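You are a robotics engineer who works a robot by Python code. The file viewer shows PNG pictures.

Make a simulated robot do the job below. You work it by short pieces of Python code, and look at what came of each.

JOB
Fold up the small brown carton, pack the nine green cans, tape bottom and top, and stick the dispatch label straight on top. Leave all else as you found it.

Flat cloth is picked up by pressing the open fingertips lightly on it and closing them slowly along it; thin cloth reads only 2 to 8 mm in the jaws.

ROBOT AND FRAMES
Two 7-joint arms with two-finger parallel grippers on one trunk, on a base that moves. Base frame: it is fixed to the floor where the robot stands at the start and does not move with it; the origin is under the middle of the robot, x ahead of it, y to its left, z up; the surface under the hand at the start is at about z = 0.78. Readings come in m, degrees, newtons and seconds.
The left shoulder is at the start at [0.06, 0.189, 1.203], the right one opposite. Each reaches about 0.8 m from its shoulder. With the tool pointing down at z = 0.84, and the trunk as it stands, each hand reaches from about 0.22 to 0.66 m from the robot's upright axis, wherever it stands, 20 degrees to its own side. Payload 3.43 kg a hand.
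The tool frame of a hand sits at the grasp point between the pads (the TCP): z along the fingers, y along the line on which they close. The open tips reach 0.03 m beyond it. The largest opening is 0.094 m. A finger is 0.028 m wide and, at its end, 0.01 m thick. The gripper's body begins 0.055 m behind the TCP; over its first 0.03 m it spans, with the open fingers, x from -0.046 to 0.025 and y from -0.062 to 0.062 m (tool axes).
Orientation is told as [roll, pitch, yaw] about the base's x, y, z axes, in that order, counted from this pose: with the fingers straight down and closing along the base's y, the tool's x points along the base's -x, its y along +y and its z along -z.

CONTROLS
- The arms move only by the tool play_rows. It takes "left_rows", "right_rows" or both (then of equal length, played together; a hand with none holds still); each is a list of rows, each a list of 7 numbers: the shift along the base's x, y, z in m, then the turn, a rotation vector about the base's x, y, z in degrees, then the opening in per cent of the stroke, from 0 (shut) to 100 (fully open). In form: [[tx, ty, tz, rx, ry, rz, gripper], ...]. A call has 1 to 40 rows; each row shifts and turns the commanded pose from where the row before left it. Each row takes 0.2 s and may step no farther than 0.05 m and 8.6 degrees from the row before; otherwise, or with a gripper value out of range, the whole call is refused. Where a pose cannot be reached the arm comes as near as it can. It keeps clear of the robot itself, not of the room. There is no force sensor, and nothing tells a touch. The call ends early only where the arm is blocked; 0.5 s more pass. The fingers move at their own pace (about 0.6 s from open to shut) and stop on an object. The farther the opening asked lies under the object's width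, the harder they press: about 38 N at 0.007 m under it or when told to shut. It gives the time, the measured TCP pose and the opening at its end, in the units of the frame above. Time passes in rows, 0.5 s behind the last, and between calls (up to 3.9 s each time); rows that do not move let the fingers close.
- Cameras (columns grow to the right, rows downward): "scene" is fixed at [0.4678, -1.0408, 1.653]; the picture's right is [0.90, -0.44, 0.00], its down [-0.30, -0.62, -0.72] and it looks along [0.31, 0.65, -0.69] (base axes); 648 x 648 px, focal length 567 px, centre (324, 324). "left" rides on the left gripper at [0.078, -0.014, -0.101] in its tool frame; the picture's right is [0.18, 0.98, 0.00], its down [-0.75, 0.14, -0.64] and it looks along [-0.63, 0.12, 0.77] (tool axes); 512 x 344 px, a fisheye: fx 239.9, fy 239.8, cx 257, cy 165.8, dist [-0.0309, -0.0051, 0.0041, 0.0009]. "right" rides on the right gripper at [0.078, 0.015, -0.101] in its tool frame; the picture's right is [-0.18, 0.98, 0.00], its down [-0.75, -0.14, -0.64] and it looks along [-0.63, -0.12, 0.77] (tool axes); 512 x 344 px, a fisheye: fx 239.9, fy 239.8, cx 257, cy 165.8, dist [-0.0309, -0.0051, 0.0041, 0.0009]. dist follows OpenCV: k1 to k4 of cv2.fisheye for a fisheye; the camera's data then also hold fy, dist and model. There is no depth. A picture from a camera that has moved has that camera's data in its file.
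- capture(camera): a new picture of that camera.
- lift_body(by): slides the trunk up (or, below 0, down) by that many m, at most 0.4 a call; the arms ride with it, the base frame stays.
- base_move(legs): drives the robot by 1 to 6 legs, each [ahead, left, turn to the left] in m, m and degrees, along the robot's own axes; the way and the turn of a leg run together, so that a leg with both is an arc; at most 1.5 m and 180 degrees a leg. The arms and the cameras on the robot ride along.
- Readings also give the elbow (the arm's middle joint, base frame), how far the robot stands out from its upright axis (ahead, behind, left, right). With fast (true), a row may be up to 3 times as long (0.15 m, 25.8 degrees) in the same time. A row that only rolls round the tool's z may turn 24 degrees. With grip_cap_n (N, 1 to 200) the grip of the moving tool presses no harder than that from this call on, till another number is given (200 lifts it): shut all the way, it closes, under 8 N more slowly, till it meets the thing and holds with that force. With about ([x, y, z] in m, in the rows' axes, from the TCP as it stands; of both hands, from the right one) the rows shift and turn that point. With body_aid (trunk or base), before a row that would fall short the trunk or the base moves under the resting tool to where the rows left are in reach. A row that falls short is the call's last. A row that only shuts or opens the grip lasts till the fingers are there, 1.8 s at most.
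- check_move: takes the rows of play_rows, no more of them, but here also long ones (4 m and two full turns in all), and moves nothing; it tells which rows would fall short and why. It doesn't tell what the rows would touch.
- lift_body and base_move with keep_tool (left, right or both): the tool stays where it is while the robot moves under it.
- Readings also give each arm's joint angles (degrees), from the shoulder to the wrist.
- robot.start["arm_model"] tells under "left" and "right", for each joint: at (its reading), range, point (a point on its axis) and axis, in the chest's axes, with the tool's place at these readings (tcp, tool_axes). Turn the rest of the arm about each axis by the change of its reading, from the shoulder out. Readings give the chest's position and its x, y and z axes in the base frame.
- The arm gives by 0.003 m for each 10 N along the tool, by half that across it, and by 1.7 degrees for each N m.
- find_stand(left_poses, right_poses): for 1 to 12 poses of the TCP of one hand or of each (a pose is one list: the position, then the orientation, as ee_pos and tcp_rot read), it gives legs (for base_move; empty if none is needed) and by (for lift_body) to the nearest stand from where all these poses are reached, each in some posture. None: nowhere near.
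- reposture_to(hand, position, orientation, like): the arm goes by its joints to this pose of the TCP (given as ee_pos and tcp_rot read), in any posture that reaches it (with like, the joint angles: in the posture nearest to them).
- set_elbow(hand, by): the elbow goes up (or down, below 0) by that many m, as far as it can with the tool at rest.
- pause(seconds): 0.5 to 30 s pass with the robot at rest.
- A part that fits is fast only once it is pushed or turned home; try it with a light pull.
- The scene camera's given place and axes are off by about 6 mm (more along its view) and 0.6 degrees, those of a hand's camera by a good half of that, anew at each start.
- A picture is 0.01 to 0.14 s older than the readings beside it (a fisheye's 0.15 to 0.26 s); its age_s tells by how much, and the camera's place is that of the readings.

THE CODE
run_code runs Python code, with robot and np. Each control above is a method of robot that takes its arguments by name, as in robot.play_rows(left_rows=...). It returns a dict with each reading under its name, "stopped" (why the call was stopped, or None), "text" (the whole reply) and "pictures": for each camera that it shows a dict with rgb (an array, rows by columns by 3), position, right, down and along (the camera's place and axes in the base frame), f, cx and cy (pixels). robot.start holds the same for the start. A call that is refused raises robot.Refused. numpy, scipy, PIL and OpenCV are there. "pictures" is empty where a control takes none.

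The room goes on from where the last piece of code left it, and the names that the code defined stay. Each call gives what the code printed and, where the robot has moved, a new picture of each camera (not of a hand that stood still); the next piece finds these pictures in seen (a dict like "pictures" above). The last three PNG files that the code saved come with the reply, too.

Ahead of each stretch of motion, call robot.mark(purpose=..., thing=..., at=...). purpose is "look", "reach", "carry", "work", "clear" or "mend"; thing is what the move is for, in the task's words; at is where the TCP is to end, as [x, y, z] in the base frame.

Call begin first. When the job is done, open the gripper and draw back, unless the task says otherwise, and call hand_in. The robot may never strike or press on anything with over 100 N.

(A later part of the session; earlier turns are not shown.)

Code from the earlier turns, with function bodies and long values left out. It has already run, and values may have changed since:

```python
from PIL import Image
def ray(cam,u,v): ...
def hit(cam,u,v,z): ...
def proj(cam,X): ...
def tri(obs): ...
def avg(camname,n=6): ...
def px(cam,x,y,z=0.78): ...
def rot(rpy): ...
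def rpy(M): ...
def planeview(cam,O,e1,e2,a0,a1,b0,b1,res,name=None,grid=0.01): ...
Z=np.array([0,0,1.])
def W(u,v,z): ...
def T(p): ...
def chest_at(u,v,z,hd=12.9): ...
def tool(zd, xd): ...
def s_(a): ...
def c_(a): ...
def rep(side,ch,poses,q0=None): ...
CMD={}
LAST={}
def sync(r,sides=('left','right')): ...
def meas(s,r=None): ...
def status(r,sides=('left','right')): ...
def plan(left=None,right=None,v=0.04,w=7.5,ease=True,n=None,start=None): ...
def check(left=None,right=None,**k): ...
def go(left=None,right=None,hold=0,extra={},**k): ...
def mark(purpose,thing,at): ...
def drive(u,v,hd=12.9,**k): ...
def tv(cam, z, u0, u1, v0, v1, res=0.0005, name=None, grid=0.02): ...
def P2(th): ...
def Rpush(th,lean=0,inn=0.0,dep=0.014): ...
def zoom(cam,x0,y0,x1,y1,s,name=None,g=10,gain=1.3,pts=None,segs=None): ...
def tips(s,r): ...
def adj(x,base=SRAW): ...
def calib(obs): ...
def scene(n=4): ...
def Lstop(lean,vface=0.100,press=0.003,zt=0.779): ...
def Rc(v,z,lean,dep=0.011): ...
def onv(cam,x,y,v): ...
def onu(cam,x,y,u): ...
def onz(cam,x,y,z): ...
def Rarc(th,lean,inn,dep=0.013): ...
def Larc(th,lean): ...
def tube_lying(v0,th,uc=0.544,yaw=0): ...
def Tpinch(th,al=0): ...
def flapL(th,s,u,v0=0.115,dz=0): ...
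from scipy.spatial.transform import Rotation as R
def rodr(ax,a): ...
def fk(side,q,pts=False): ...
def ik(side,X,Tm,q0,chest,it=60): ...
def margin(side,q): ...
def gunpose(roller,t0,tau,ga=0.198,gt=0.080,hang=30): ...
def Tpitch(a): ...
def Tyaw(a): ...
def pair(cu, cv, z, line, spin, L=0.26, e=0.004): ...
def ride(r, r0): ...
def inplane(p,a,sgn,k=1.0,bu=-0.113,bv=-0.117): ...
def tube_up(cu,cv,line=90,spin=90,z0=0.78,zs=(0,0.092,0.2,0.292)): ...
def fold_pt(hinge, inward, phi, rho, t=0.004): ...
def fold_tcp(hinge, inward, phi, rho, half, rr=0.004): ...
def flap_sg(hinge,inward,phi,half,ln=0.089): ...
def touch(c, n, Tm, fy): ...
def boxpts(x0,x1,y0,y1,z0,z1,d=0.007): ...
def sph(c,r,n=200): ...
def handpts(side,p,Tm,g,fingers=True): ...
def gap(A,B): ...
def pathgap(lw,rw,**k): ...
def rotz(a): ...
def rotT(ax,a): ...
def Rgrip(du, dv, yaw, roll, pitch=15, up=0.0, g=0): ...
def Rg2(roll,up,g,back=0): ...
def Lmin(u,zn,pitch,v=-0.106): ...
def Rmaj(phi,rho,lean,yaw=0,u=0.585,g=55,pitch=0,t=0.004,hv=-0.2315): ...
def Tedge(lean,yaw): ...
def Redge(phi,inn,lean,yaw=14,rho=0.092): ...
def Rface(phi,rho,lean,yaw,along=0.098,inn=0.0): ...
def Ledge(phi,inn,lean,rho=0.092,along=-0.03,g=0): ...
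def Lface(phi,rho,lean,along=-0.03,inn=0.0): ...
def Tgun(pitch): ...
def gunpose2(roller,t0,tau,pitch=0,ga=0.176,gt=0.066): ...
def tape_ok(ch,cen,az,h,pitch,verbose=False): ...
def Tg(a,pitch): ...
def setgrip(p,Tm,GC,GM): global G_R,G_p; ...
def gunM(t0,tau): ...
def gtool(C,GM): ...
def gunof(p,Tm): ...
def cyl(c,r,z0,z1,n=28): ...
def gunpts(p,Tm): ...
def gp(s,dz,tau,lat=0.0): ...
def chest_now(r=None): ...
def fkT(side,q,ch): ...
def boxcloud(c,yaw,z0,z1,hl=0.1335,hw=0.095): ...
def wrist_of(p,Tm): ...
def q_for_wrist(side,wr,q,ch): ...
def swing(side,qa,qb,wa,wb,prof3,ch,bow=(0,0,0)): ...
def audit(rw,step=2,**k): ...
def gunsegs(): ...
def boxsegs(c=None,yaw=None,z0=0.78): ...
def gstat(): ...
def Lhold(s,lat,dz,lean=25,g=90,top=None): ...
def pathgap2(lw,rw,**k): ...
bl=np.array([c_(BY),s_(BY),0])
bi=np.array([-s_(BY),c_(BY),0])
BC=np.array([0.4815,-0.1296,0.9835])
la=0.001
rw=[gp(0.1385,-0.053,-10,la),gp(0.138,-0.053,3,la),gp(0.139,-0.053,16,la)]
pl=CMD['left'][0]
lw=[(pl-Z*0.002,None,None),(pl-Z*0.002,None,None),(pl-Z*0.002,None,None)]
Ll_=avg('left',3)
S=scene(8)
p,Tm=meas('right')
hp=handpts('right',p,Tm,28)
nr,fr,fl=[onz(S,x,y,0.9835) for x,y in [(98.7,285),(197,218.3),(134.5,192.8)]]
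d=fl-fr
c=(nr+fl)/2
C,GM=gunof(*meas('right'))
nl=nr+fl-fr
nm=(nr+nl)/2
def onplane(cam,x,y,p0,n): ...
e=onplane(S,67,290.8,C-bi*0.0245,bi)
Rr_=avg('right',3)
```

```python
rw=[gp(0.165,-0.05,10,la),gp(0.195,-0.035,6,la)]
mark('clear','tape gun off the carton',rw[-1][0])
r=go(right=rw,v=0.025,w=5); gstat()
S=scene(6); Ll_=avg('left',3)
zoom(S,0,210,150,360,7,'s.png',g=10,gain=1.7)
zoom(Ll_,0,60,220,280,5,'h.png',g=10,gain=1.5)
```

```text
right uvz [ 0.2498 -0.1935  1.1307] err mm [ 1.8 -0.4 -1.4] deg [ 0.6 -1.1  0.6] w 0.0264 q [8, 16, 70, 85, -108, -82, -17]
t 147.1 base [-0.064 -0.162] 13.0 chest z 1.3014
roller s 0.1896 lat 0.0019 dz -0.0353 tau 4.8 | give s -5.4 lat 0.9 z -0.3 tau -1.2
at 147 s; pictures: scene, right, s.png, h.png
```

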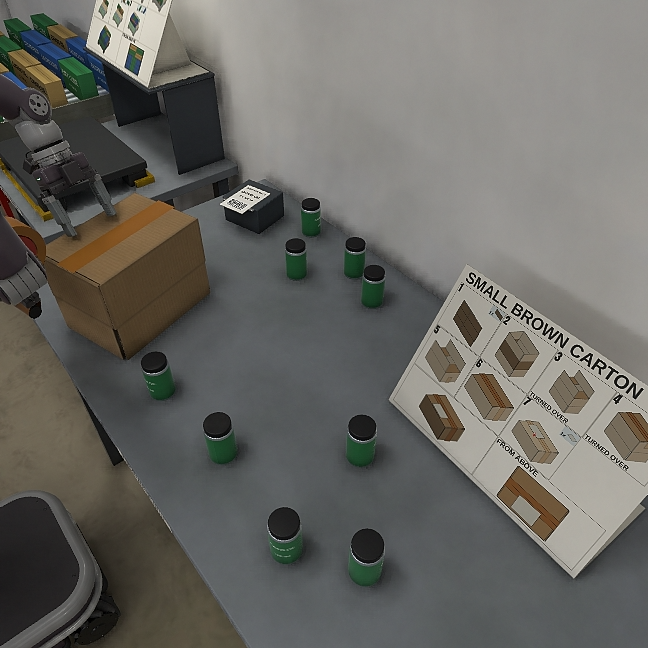

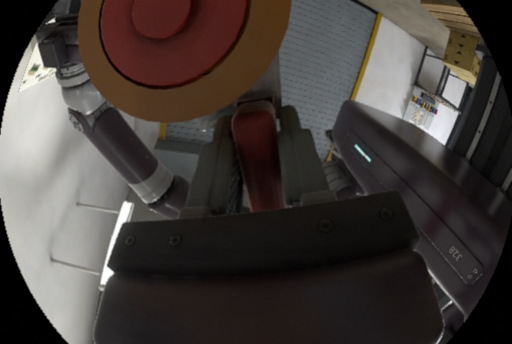

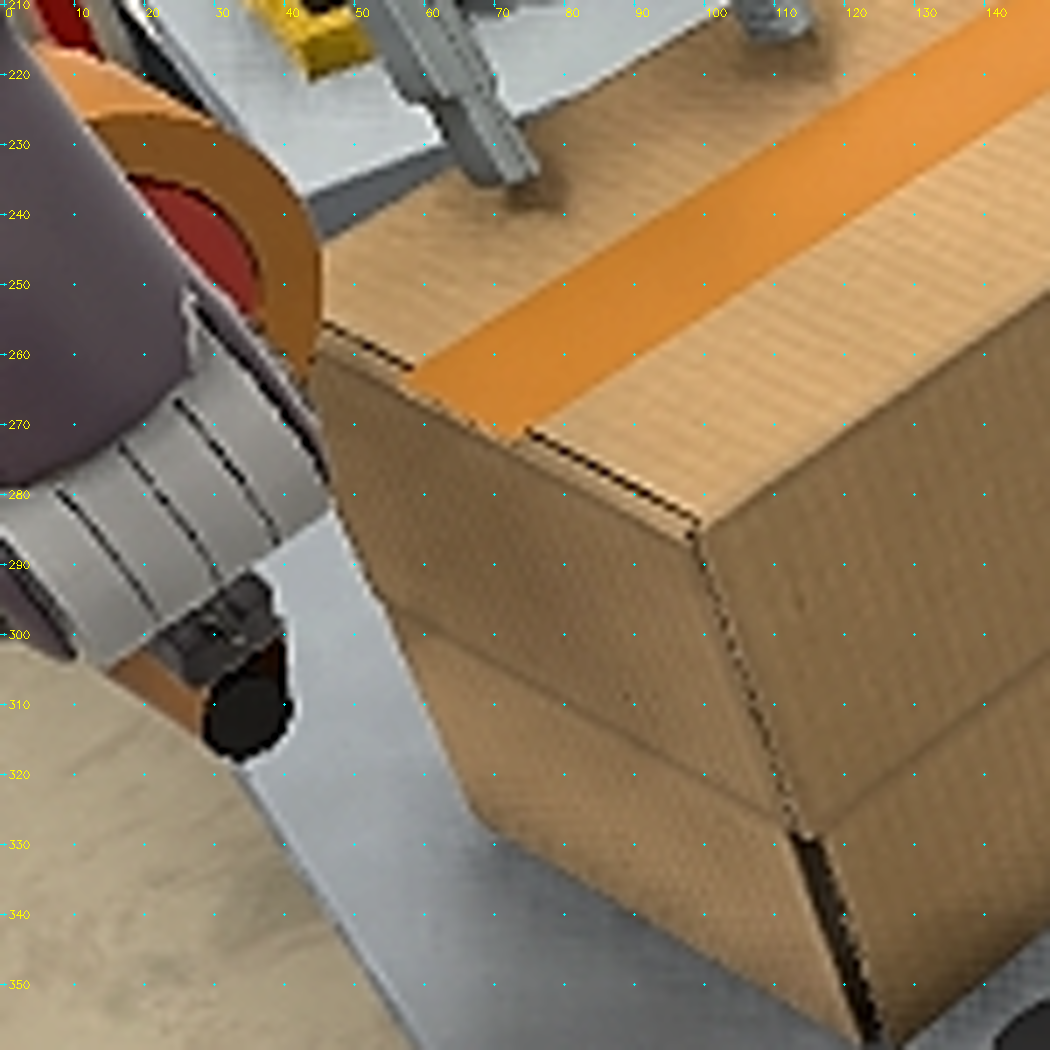

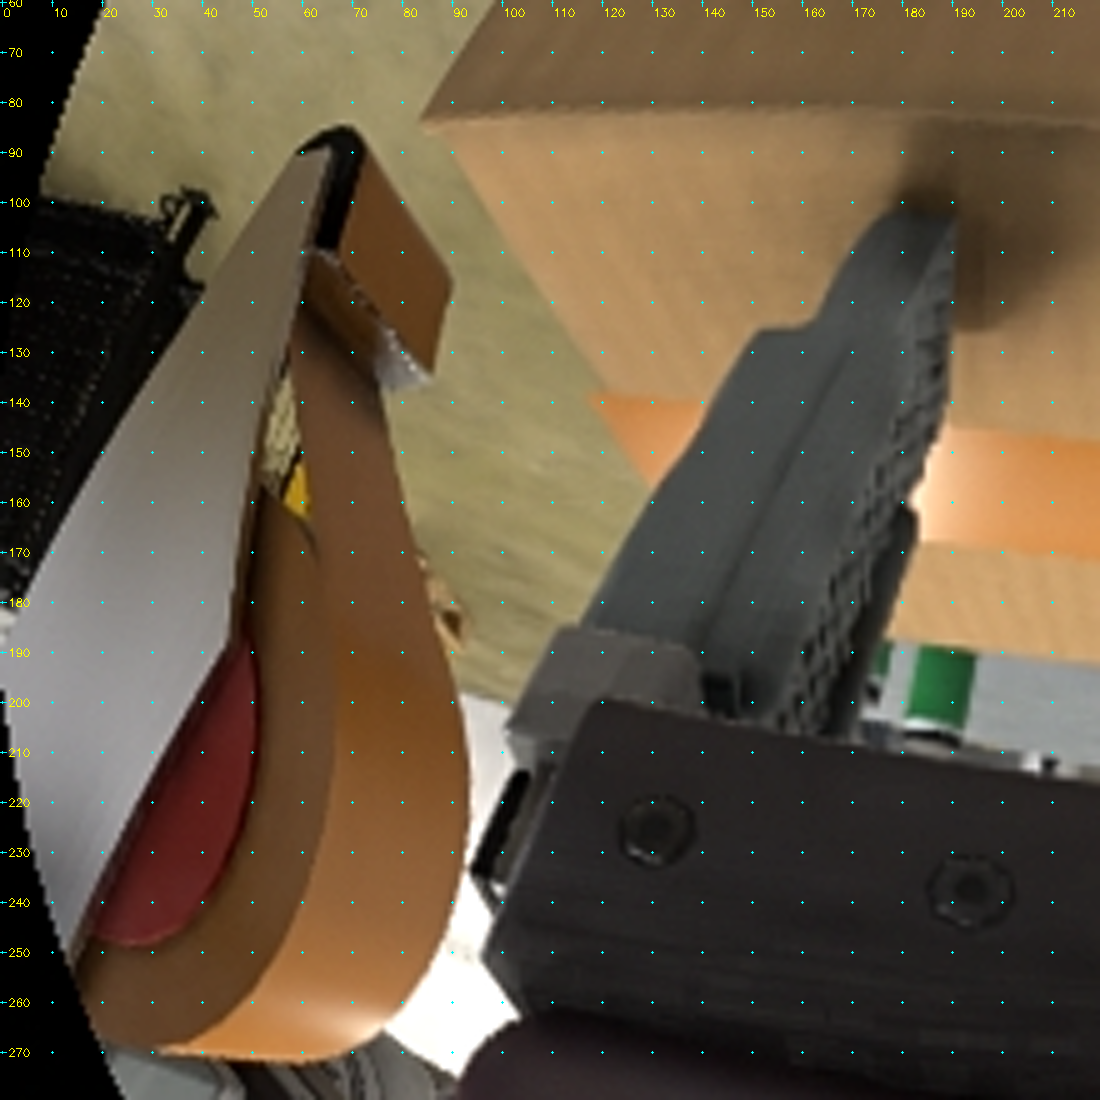

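```python
S=scene(30)
a=zoom(S,455,360,525,430,10,None,g=0,gain=1.3); b=zoom(S,590,400,648,470,10,None,g=0,gain=1.3)
Image.fromarray(np.hstack([a,b])).save('s.png')
zoom(S,485,405,595,550,7,'s2.png',g=0,gain=1.3)
zoom(S,135,185,205,235,14,'s3.png',g=10,gain=1.3)
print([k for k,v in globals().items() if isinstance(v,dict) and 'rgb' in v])
```

```text
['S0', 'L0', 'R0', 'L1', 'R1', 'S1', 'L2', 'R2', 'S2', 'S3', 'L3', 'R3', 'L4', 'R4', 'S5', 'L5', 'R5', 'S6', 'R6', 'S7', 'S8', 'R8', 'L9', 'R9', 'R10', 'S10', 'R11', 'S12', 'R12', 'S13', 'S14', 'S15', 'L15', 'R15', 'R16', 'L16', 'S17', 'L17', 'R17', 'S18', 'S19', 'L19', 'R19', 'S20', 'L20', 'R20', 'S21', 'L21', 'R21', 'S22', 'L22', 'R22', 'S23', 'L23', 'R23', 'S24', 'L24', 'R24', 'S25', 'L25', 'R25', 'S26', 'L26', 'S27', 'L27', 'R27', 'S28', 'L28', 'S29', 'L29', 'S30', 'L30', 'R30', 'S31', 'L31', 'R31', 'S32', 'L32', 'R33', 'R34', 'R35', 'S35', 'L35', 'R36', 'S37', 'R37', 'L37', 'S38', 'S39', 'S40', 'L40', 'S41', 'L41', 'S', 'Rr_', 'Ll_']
at 147 s; pictures: s.png, s2.png, s3.png
```

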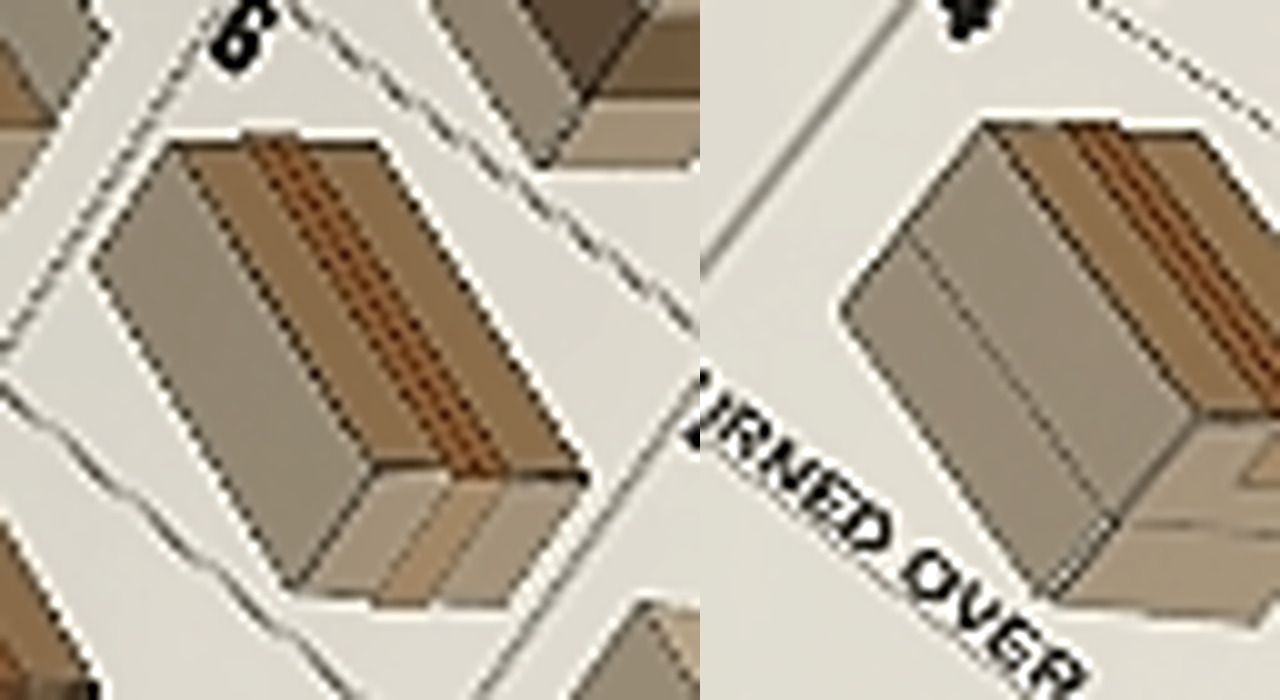

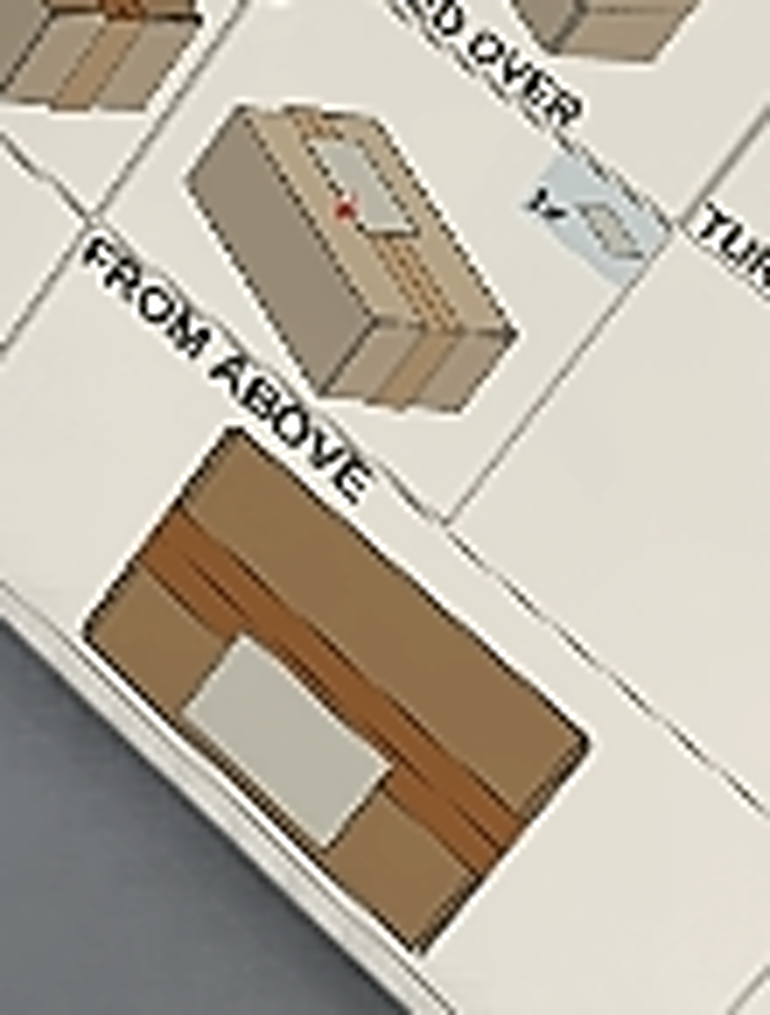

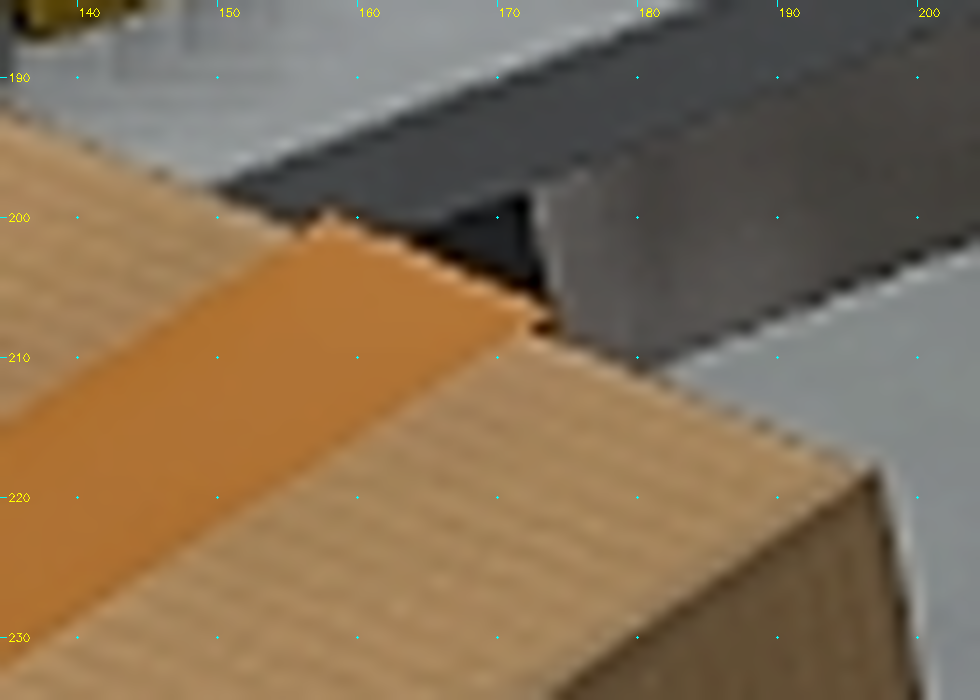

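```python
S42=S; L42=avg('left',6); R42=avg('right',4)
BC=np.array([0.5041,-0.1220,0.9835]); BY=16.8; bl=np.array([c_(BY),s_(BY),0]); bi=np.array([-s_(BY),c_(BY),0]); HL=0.1325
zoom(L42,0,0,512,344,2.5,'h.png',g=20,gain=1.3,segs=boxsegs()+gunsegs())
zoom(S42,0,180,220,380,5,'s.png',g=10,gain=1.4,segs=boxsegs()+gunsegs())
for x,y in [(57,263),(74,271),(156,201.5),(171.5,208)]:
    p=onz(S42,x,y,0.9845); print('tape edge',(-(p-BC)@bl).round(4),((p-BC)@bi).round(4))
p,Tm=meas('left')
for sg in (-1,1):
    f=p+T(Tm@np.array([0,sg*0.047,0.03])); print('finger',(-(f-BC)@bl).round(4),((f-BC)@bi).round(4),f[2].round(4))
```

```text
tape edge 0.1298 0.0239
tape edge 0.1277 -0.0224
tape edge -0.1288 0.0246
tape edge -0.1289 -0.0217
finger 0.0561 0.0651 0.9911
finger -0.0376 0.0585 0.9911
at 147 s; pictures: h.png, s.png
```

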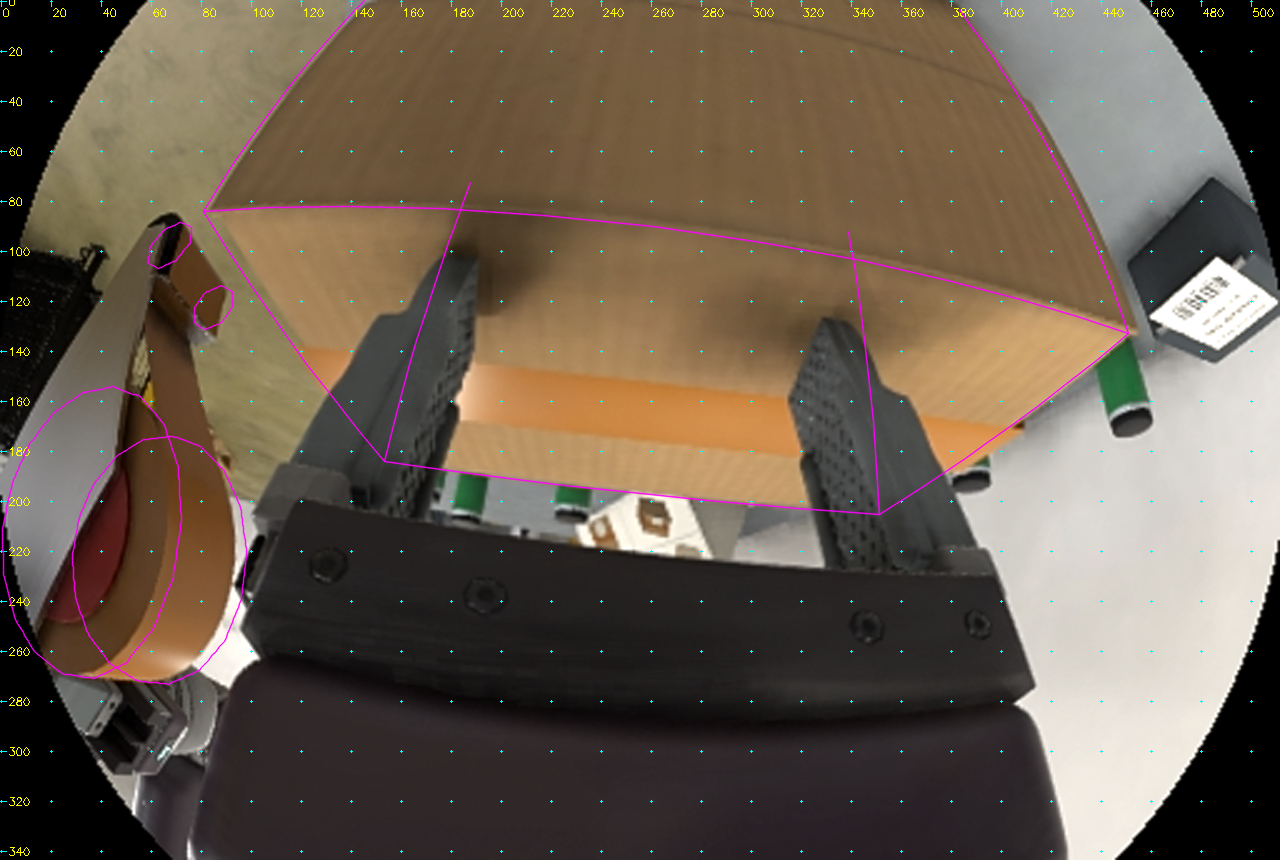

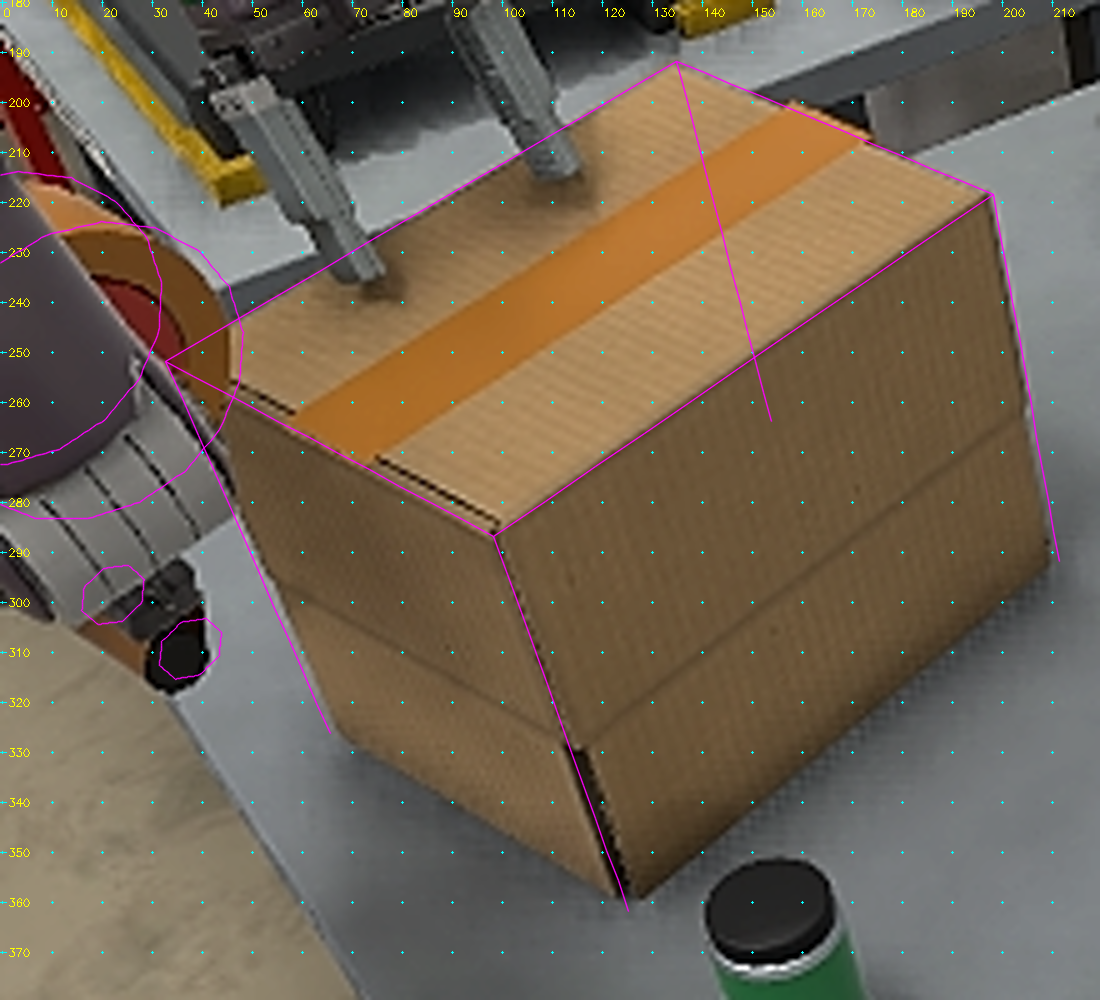

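```python
def fresh(sides=('left','right')):
    r=robot.capture(camera='scene'); status(r,sides); return r
r=fresh(); gstat()
zoom(L42,0,60,220,280,5,'h.png',g=10,gain=1.4,segs=gunsegs())
zoom(S42,0,200,100,330,8,'s.png',g=10,gain=1.4,segs=gunsegs())
zoom(R42,0,0,512,344,2,'r.png',g=0,gain=1.4,segs=gunsegs())
```

```text
Traceback (most recent call last):
  File "code96", line 3, in <module>
    r=fresh(); gstat()
  File "code96", line 2, in fresh
    r=robot.capture(camera='scene'); status(r,sides); return r
                                     ~~~~~~^^^^^^^^^
  File "code8", line 15, in status
    p,Mm=meas(s,r); e=(p-CMD[s][0])*1000; er=T(np.degrees(R.from_matrix(Mm@CMD[s][1].T).as_rotvec()))
         ~~~~^^^^^
  File "code8", line 10, in meas
    r=r or LAST['r']; return T(r[s+'_ee_pos']),rot(r[s+'_tcp_rot'])
                               ~^^^^^^^^^^^^^
KeyError: 'left_ee_pos'
at 147 s; pictures: none, as the robot has not moved
```

```python
LAST['r']=r
MOUNT={}
for sd in ('left','right'):
    c=robot.start['pictures'][sd]; Tm=rot(robot.start[sd+'_tcp_rot']); Cm=np.array([c['right'],c['down'],c['along']]).T
    MOUNT[sd]=(Tm.T@(np.array(c['position'])-robot.start[sd+'_ee_pos']),Tm.T@Cm); print(MOUNT[sd][0].round(4),MOUNT[sd][1].round(3).T)
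def toolcam(sd,c=None):
    c=c or robot.capture(camera=sd)['pictures'][sd]; Cm=np.array([c['right'],c['down'],c['along']]).T
    Tm=R.from_matrix(Cm@MOUNT[sd][1].T).as_matrix(); return T(np.array(c['position'])-Tm@MOUNT[sd][0]),Tm
for sd,c in (('left',L42),('right',R42)):
    p,Tm=toolcam(sd,c); pm,Tmm=meas(sd)
    print(sd,p.round(4),'vs reading',((p-pm)*1e3).round(1),T(np.degrees(R.from_matrix(Tm@Tmm.T).as_rotvec())).round(2),'vs cmd',((p-CMD[sd][0])*1e3).round(1),T(np.degrees(R.from_matrix(Tm@CMD[sd][1].T).as_rotvec())).round(2))
```

```text
[ 0.0782 -0.0136 -0.0981] [[ 0.187  0.982 -0.002]
 [-0.754  0.142 -0.641]
 [-0.63   0.121  0.767]]
[ 0.0778  0.013  -0.1029] [[-0.184  0.983 -0.   ]
 [-0.754 -0.141 -0.641]
 [-0.63  -0.117  0.767]]
left [ 0.4713 -0.0514  1.0187] vs reading [-3.2  1.6  0.5] [-0.14  0.04 -0.31] vs cmd [-1.7  2.9  8.1] [-0.53 -0.05 -0.01]
right [ 0.2478 -0.1922  1.1313] vs reading [-2.   1.3  0.6] [ 0.06  0.02 -0.13] vs cmd [-0.3  0.9 -0.8] [ 0.7  -1.08  0.47]
at 147 s; pictures: none, as the robot has not moved
```

```python
def gsegs(p,Tm,rr=0.0135):
    C,GM=gunof(p,Tm); sg=[]
    for z in (-0.0245,0.0245):
        P=[C+GM@np.array([rr*c_(a),rr*s_(a),z]) for a in range(0,361,30)]; sg+=list(zip(P[:-1],P[1:]))
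        P=[C+GM@np.array([-0.1205+0.053*c_(a),0.053*s_(a),z]) for a in range(0,361,15)]; sg+=list(zip(P[:-1],P[1:]))
    return sg
C,GM=gunof(*CMD['right'][:2]); print(C, GM.round(3))
zoom(S42,0,215,70,325,10,'s.png',g=10,gain=1.6,segs=gsegs(*CMD['right'][:2]))
zoom(L42,0,70,130,280,6,'h.png',g=10,gain=1.4,segs=gsegs(*CMD['right'][:2]))
zoom(R42,60,0,320,140,4,'r.png',g=10,gain=1.6,segs=gsegs(*toolcam('right',R42)))
```

```text
[ 0.29142376 -0.17315484  0.9485    ] [[-0.102 -0.968 -0.228]
 [-0.024 -0.227  0.974]
 [-0.995  0.105 -0.   ]]
at 147 s; pictures: s.png, h.png, r.png
```

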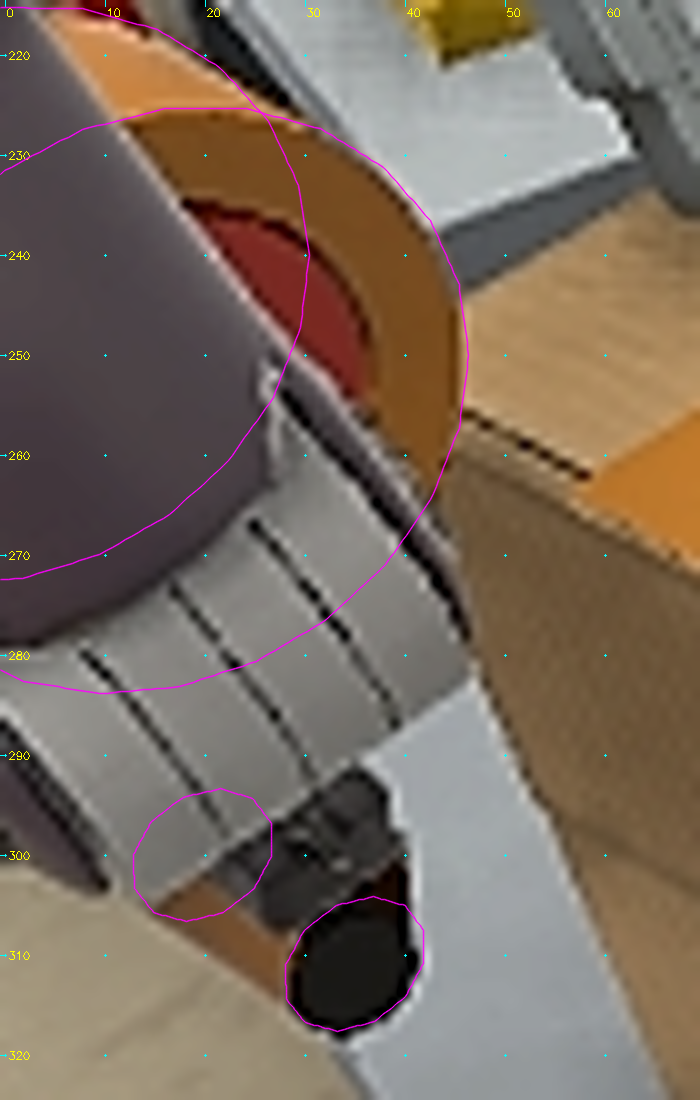

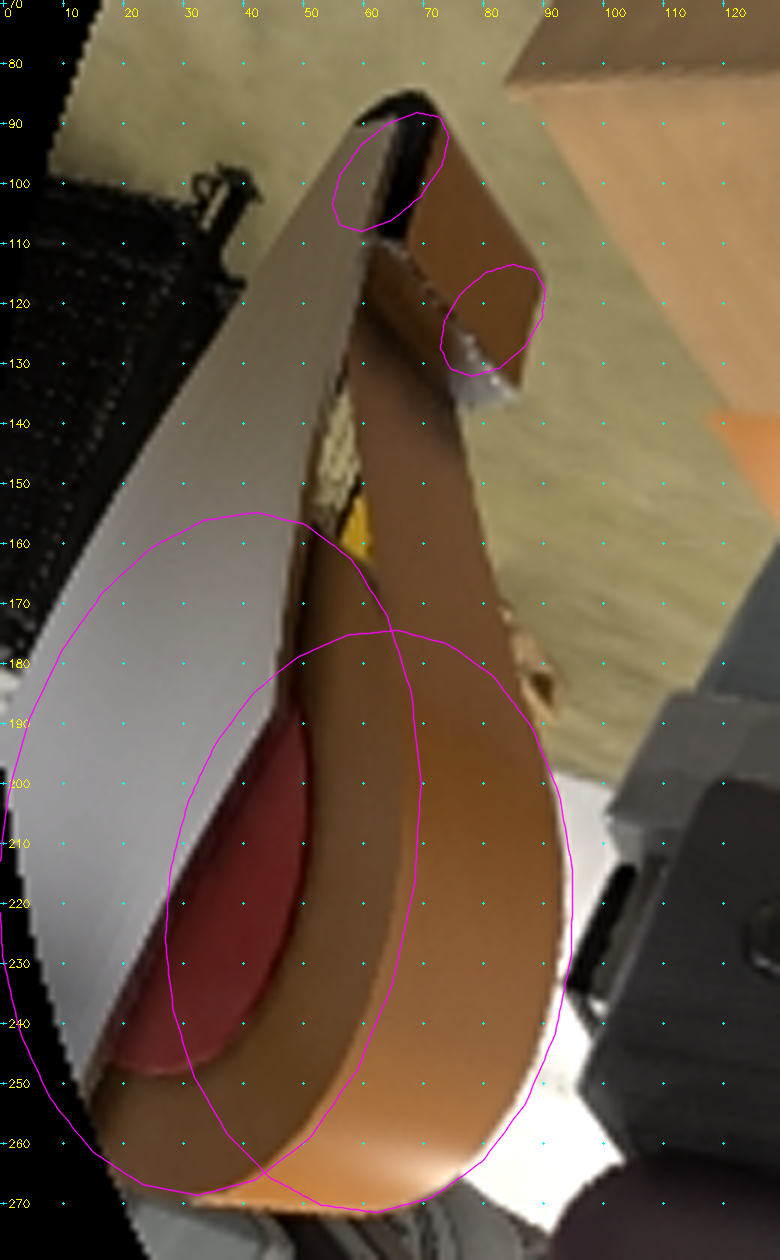

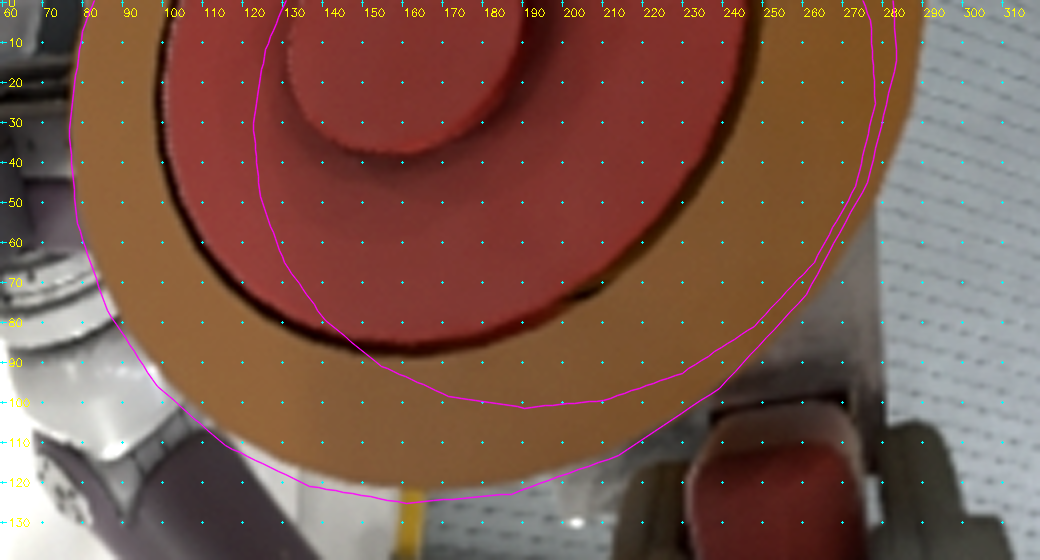

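```python
RR=0.0135; TOP=0.001
def gpf(s,dz,tau,nang,F,lat=0.0):
    # commanded pose that leaves the roller at (s,dz) pressed with F along the normal (nang from up toward +s)
    ps=20.3-tau; e=np.array([c_(ps),-s_(ps)]); n=np.array([s_(nang),c_(nang)]); d=(0.00022*n+0.0013*(e@n)*e)*F
    return gp(s-d[0]-0.001,dz-d[1],tau,lat)
def edgepath(F=6,t0=-12,t1=-42):
    L=[]
    for a in (0,22,45,68,90):
        L.append(gpf(HL-0.002*(1-a/90)+RR*s_(a),TOP-0.003*(a/90)+RR*c_(a),t0+(t1-t0)*a/90,a,F))
    return L
rw=[gp(0.185,0.01,2),gp(0.135,0.036,-3),gp(0.088,0.030,-6),gpf(0.082,TOP+RR,-7,0,6)]
pl=CMD['left'][0]; lw=[(pl-Z*0.001*k,None,None) for k in (1,2,3,3)]
check(left=lw,right=rw,v=0.03,w=5); print(pathgap2(lw,rw,v=0.03,w=5))
BX=boxcloud(BC,BY,0.78,0.985); audit(rw,step=1,v=0.03,w=5)
rw2=[gpf(0.11,TOP+RR,-9,0,6)]+edgepath()+[gpf(HL+RR,-0.03,-44,90,7),gpf(HL+RR,-0.06,-45,90,7)]
check(right=rw+rw2,v=0.03,w=6)
rep('right',chest_now(),[(i,p,Tm) for i,(p,Tm,g) in enumerate(rw+rw2)],LAST['r']['right_joint angles']); print(rw2[-1][0])
```

```text
6 rows: every row is in reach
[91, 85, 75, 51, 33, 28]
[ 0.25 -0.2   1.15] roller [ 0.301 -0.176  0.964] box 61 cans 199 left 91 umax 0.37
[ 0.27 -0.2   1.17] roller [ 0.323 -0.176  0.99 ] box 43 cans 201 left 85 umax 0.39
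[ 0.29 -0.2   1.19] roller [ 0.356 -0.167  1.013] box 23 cans 208 left 75 umax 0.41
[ 0.32 -0.19  1.19] roller [ 0.395 -0.155  1.019] box 22 cans 215 left 51 umax 0.45
[ 0.34 -0.18  1.18] roller [ 0.421 -0.147  1.011] box 13 cans 216 left 32 umax 0.47
[ 0.34 -0.18  1.16] roller [ 0.424 -0.146  0.995] box 1 cans 200 left 27 umax 0.47
[ 0.34 -0.18  1.16] roller [ 0.424 -0.146  0.995] box 1 cans 200 left 27 umax 0.47
16 rows: every row is in reach
  right 0 [   9.   19.   55.   91. -111.  -85.  -14.] 0.0 0.0
  right 1 [   6.   22.   47.   91. -109.  -86.  -14.] 0.0 0.0
  right 2 [   4.   30.   42.   85. -106.  -86.  -14.] 0.0 0.0
  right 3 [   4.   35.   41.   84. -106.  -86.  -18.] 0.0 0.0
  right 4 [   6.   32.   43.   91. -107.  -85.  -25.] 0.0 0.0
  right 5 [   9.   31.   44.   97. -108.  -84.  -34.] 0.0 0.0
  right 6 [  11.   32.   46.   99. -109.  -83.  -47.] 0.0 0.0
  right 7 [  13.   35.   48.  100. -109.  -83.  -60.] 0.0 0.0
  right 8 [  15.   40.   51.   98. -110.  -82.  -73.] 0.0 0.0
  right 9 [  17.   46.   52.   94. -111.  -82.  -84.] 0.0 0.0
  right 10 [  18.   53.   52.   89. -112.  -82.  -87.] 0.0 0.0
  right 11 [  18.   61.   51.   83. -112.  -81.  -89.] 0.0 0.0
[ 0.20624525 -0.22185119  1.0061637 ]
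at 147 s; pictures: scene
```

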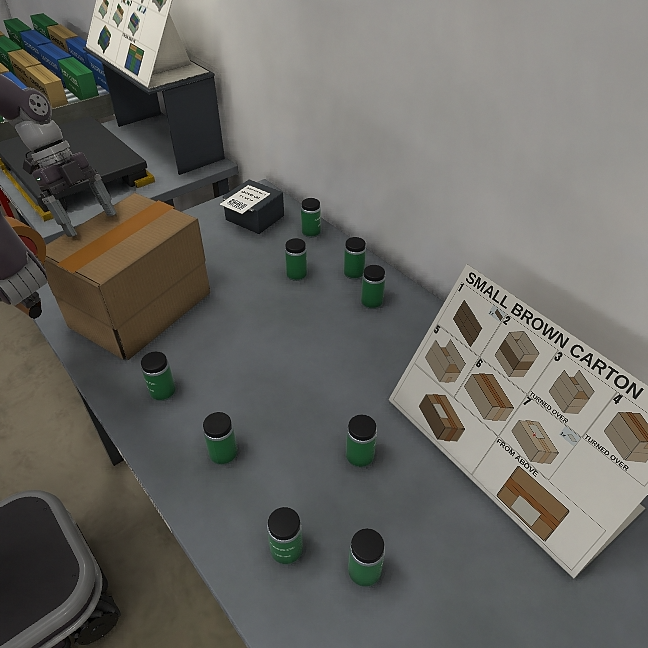

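```python
lw=[(pl-Z*0.001*k,None,None) for k in (1,2,3,4)]
mark('mend','tape over the near edge of the bottom',rw[-1][0])
r=go(left=lw,right=rw,v=0.03,w=5)
Sa=scene(4); La=avg('left',3)
rw2=[gpf(0.11,TOP+RR,-9,0,6)]+edgepath()+[gpf(HL+RR,-0.022,-44,90,7)]
mark('mend','tape over the near edge of the bottom',rw2[-1][0])
r=go(right=rw2,v=0.012,w=4); gstat()
Sb=scene(6); Lb=avg('left',3)
a=zoom(Sa,10,220,120,330,6,None,g=10,gain=1.6,segs=gsegs(*rw[-1][:2])); b=zoom(Sb,10,220,120,330,6,None,g=10,gain=1.6,segs=gsegs(*rw2[-1][:2])[:12])
Image.fromarray(np.hstack([a,b])).save('s.png')
a=zoom(La,30,70,190,210,4,None,g=10,gain=1.4); b=zoom(Lb,30,70,190,210,4,None,g=10,gain=1.4)
Image.fromarray(np.hstack([a,b])).save('h.png')
```

```text
left uvz [ 0.4747 -0.0534  1.018 ] err mm [ 1.7  1.  11.4] deg [-0.6 -0.1  0.3] w 0.0838 q [1, 36, 61, 39, 37, 44, -105]
right uvz [ 0.3441 -0.1815  1.1634] err mm [ 1. -1. -0.] deg [ 0.8 -1.9  0.7] w 0.0264 q [4, 27, 58, 69, -107, -88, -14]
t 148.8 base [-0.064 -0.162] 13.0 chest z 1.3008
right uvz [ 0.2065 -0.2236  1.0456] err mm [-1.2 -2.2 -1.7] deg [-0.2 -0.3  0.9] w 0.0260 q [18, 33, 83, 65, -114, -86, -75]
t 152.8 base [-0.064 -0.162] 13.0 chest z 1.2968
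roller s 0.1434 lat 0.0006 dz -0.0194 tau -44.3 | give s 1.6 lat 0.6 z -0.9 tau -0.3
at 153 s; pictures: scene, right, s.png, h.png
```

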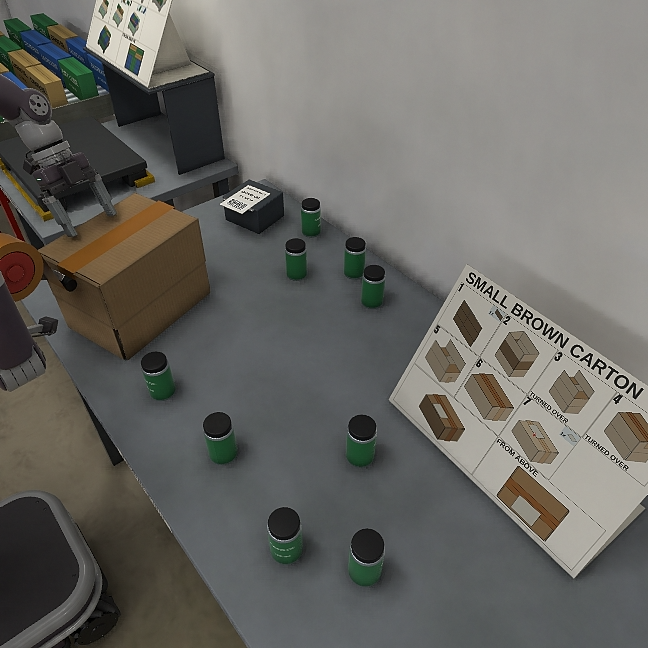

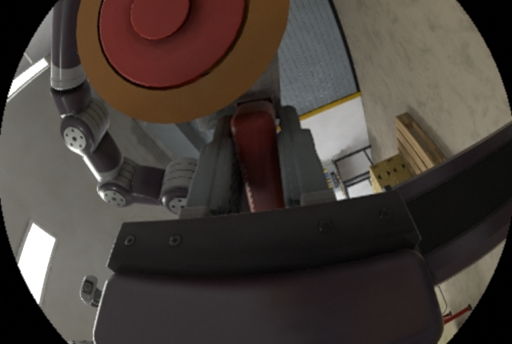

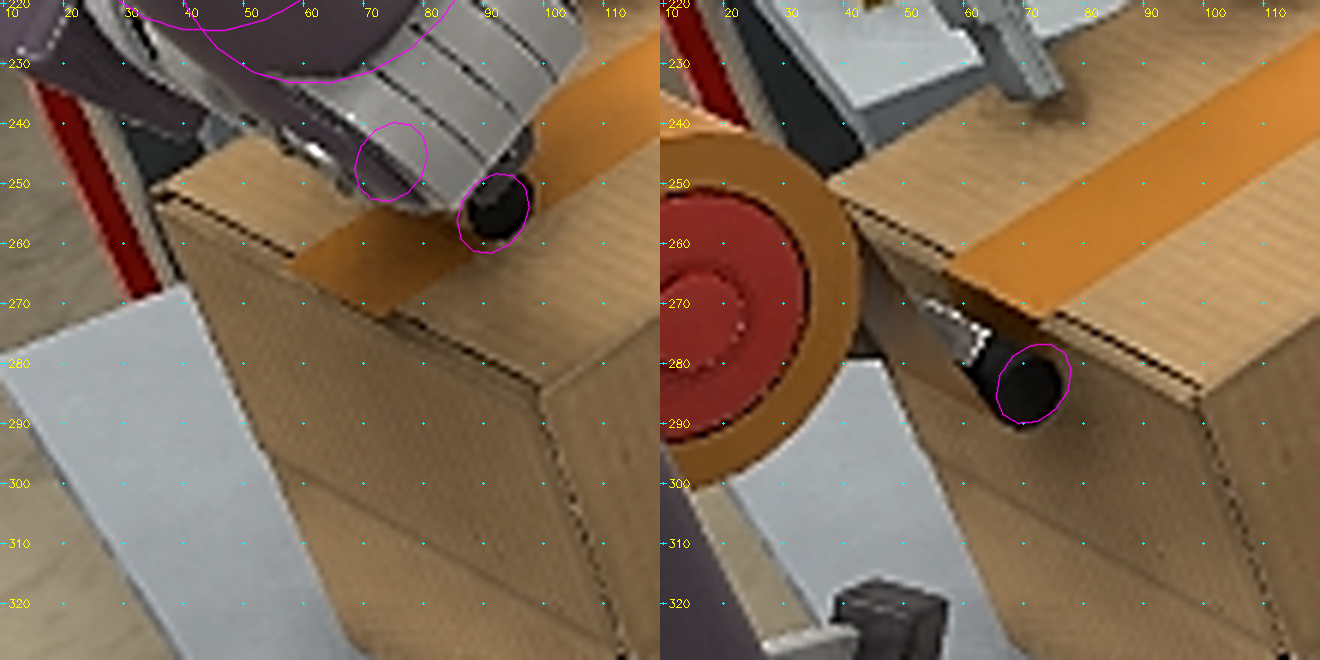

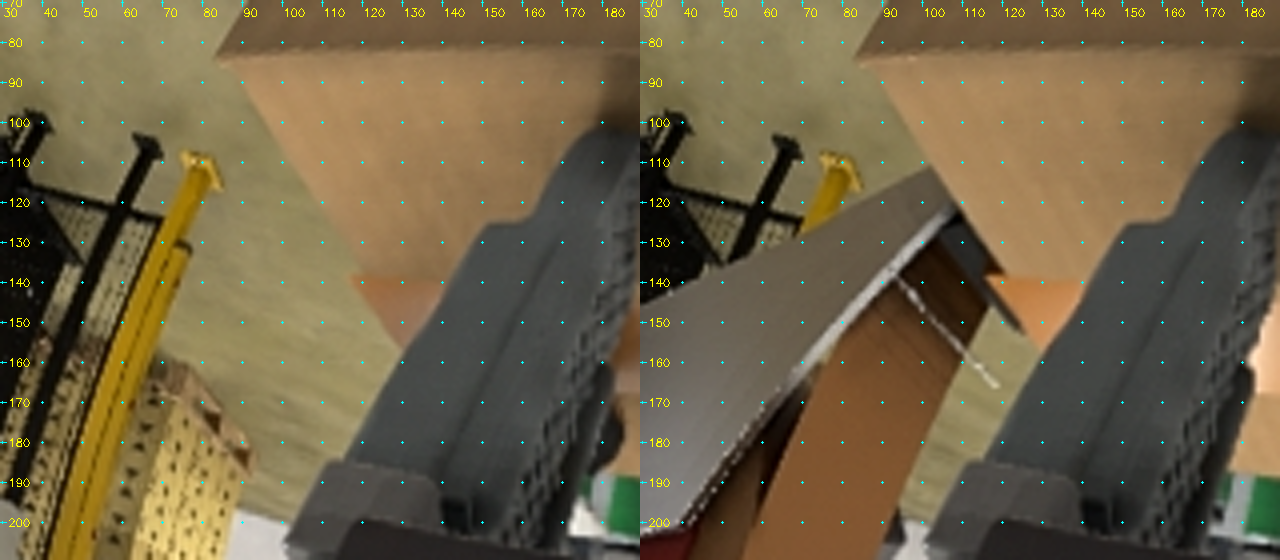

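```python
rw3=[gpf(HL+RR,-0.04,-45,90,7),gpf(HL+RR,-0.063,-45,90,7)]
mark('mend','tape down the near wall',rw3[-1][0])
r=go(right=rw3,v=0.012,w=4); gstat()
Sc=scene(6); Lc=avg('left',3)
zoom(Sc,10,230,130,350,8,'s.png',g=10,gain=1.8,segs=gsegs(*rw3[-1][:2])[:12])
zoom(Lc,20,60,190,230,5,'h.png',g=10,gain=1.4)
```

```text
right uvz [ 0.2046 -0.2235  1.0022] err mm [-1.7 -1.7 -1. ] deg [-0.2 -0.1  1. ] w 0.0260 q [18, 46, 81, 56, -114, -86, -78]
t 154.1 base [-0.064 -0.162] 13.0 chest z 1.2968
roller s 0.1440 lat 0.0015 dz -0.0603 tau -45.1 | give s 2.2 lat 1.5 z -0.8 tau -0.1
at 154 s; pictures: scene, right, s.png, h.png
```

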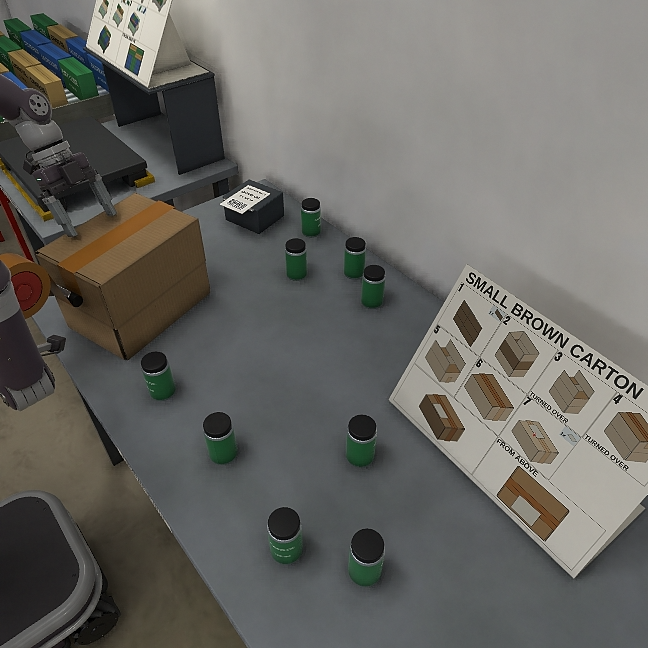

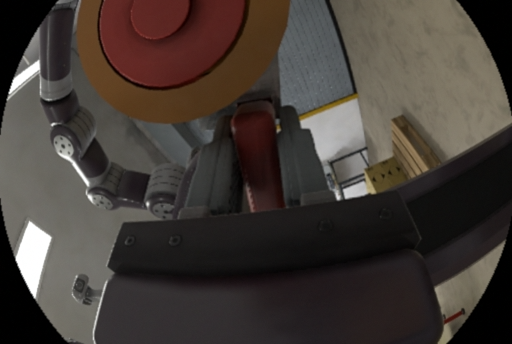

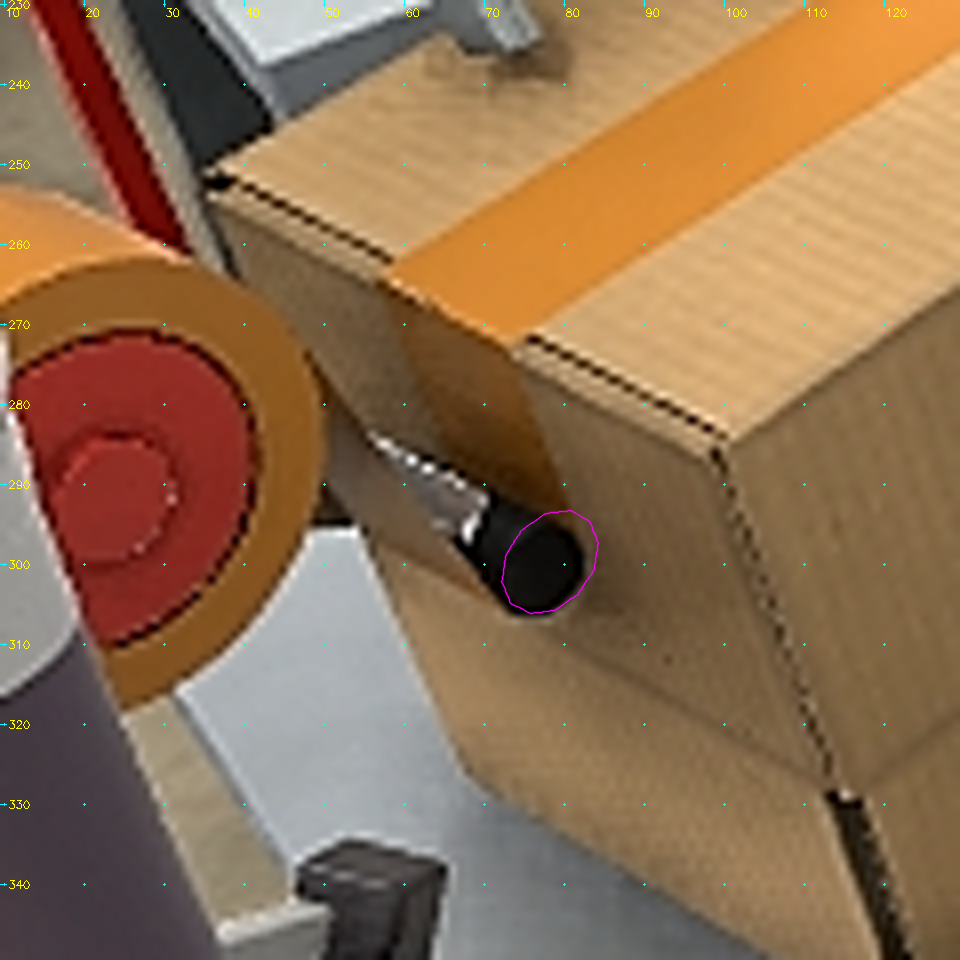

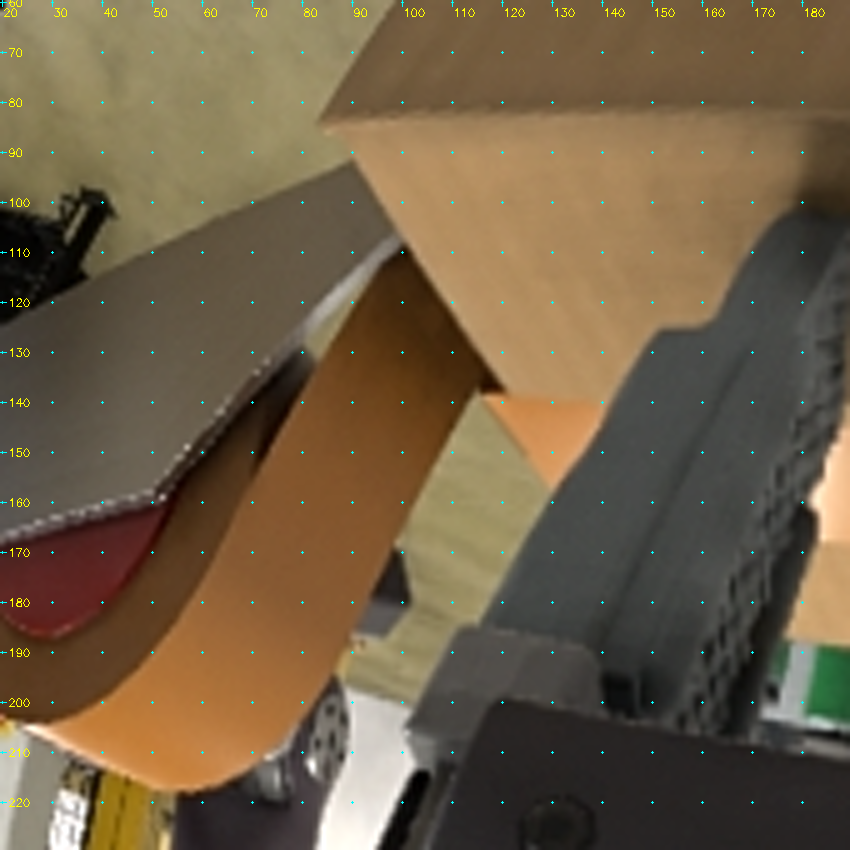

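```python
rw4=[gp(HL+RR,-0.063,-34),gp(HL+RR+0.010,-0.068,-22),gp(HL+RR+0.04,-0.066,-14)]
mark('work','cut the tape with the gun blade',rw4[-1][0])
r=go(right=rw4,v=0.02,w=6); gstat()
Sd=scene(6); Ld=avg('left',3)
zoom(Sd,0,230,130,350,8,'s.png',g=10,gain=1.8)
zoom(Ld,20,60,190,230,5,'h.png',g=10,gain=1.4)
```

```text
right uvz [ 0.2265 -0.2163  1.0733] err mm [-0.1 -0.6 -0.7] deg [ 0.3 -0.6  0.7] w 0.0260 q [14, 27, 75, 75, -113, -83, -42]
t 156.0 base [-0.064 -0.162] 13.0 chest z 1.2968
roller s 0.1846 lat 0.0009 dz -0.0655 tau -14.6 | give s -1.4 lat 0.9 z 0.5 tau -0.6
at 156 s; pictures: scene, right, s.png, h.png
```

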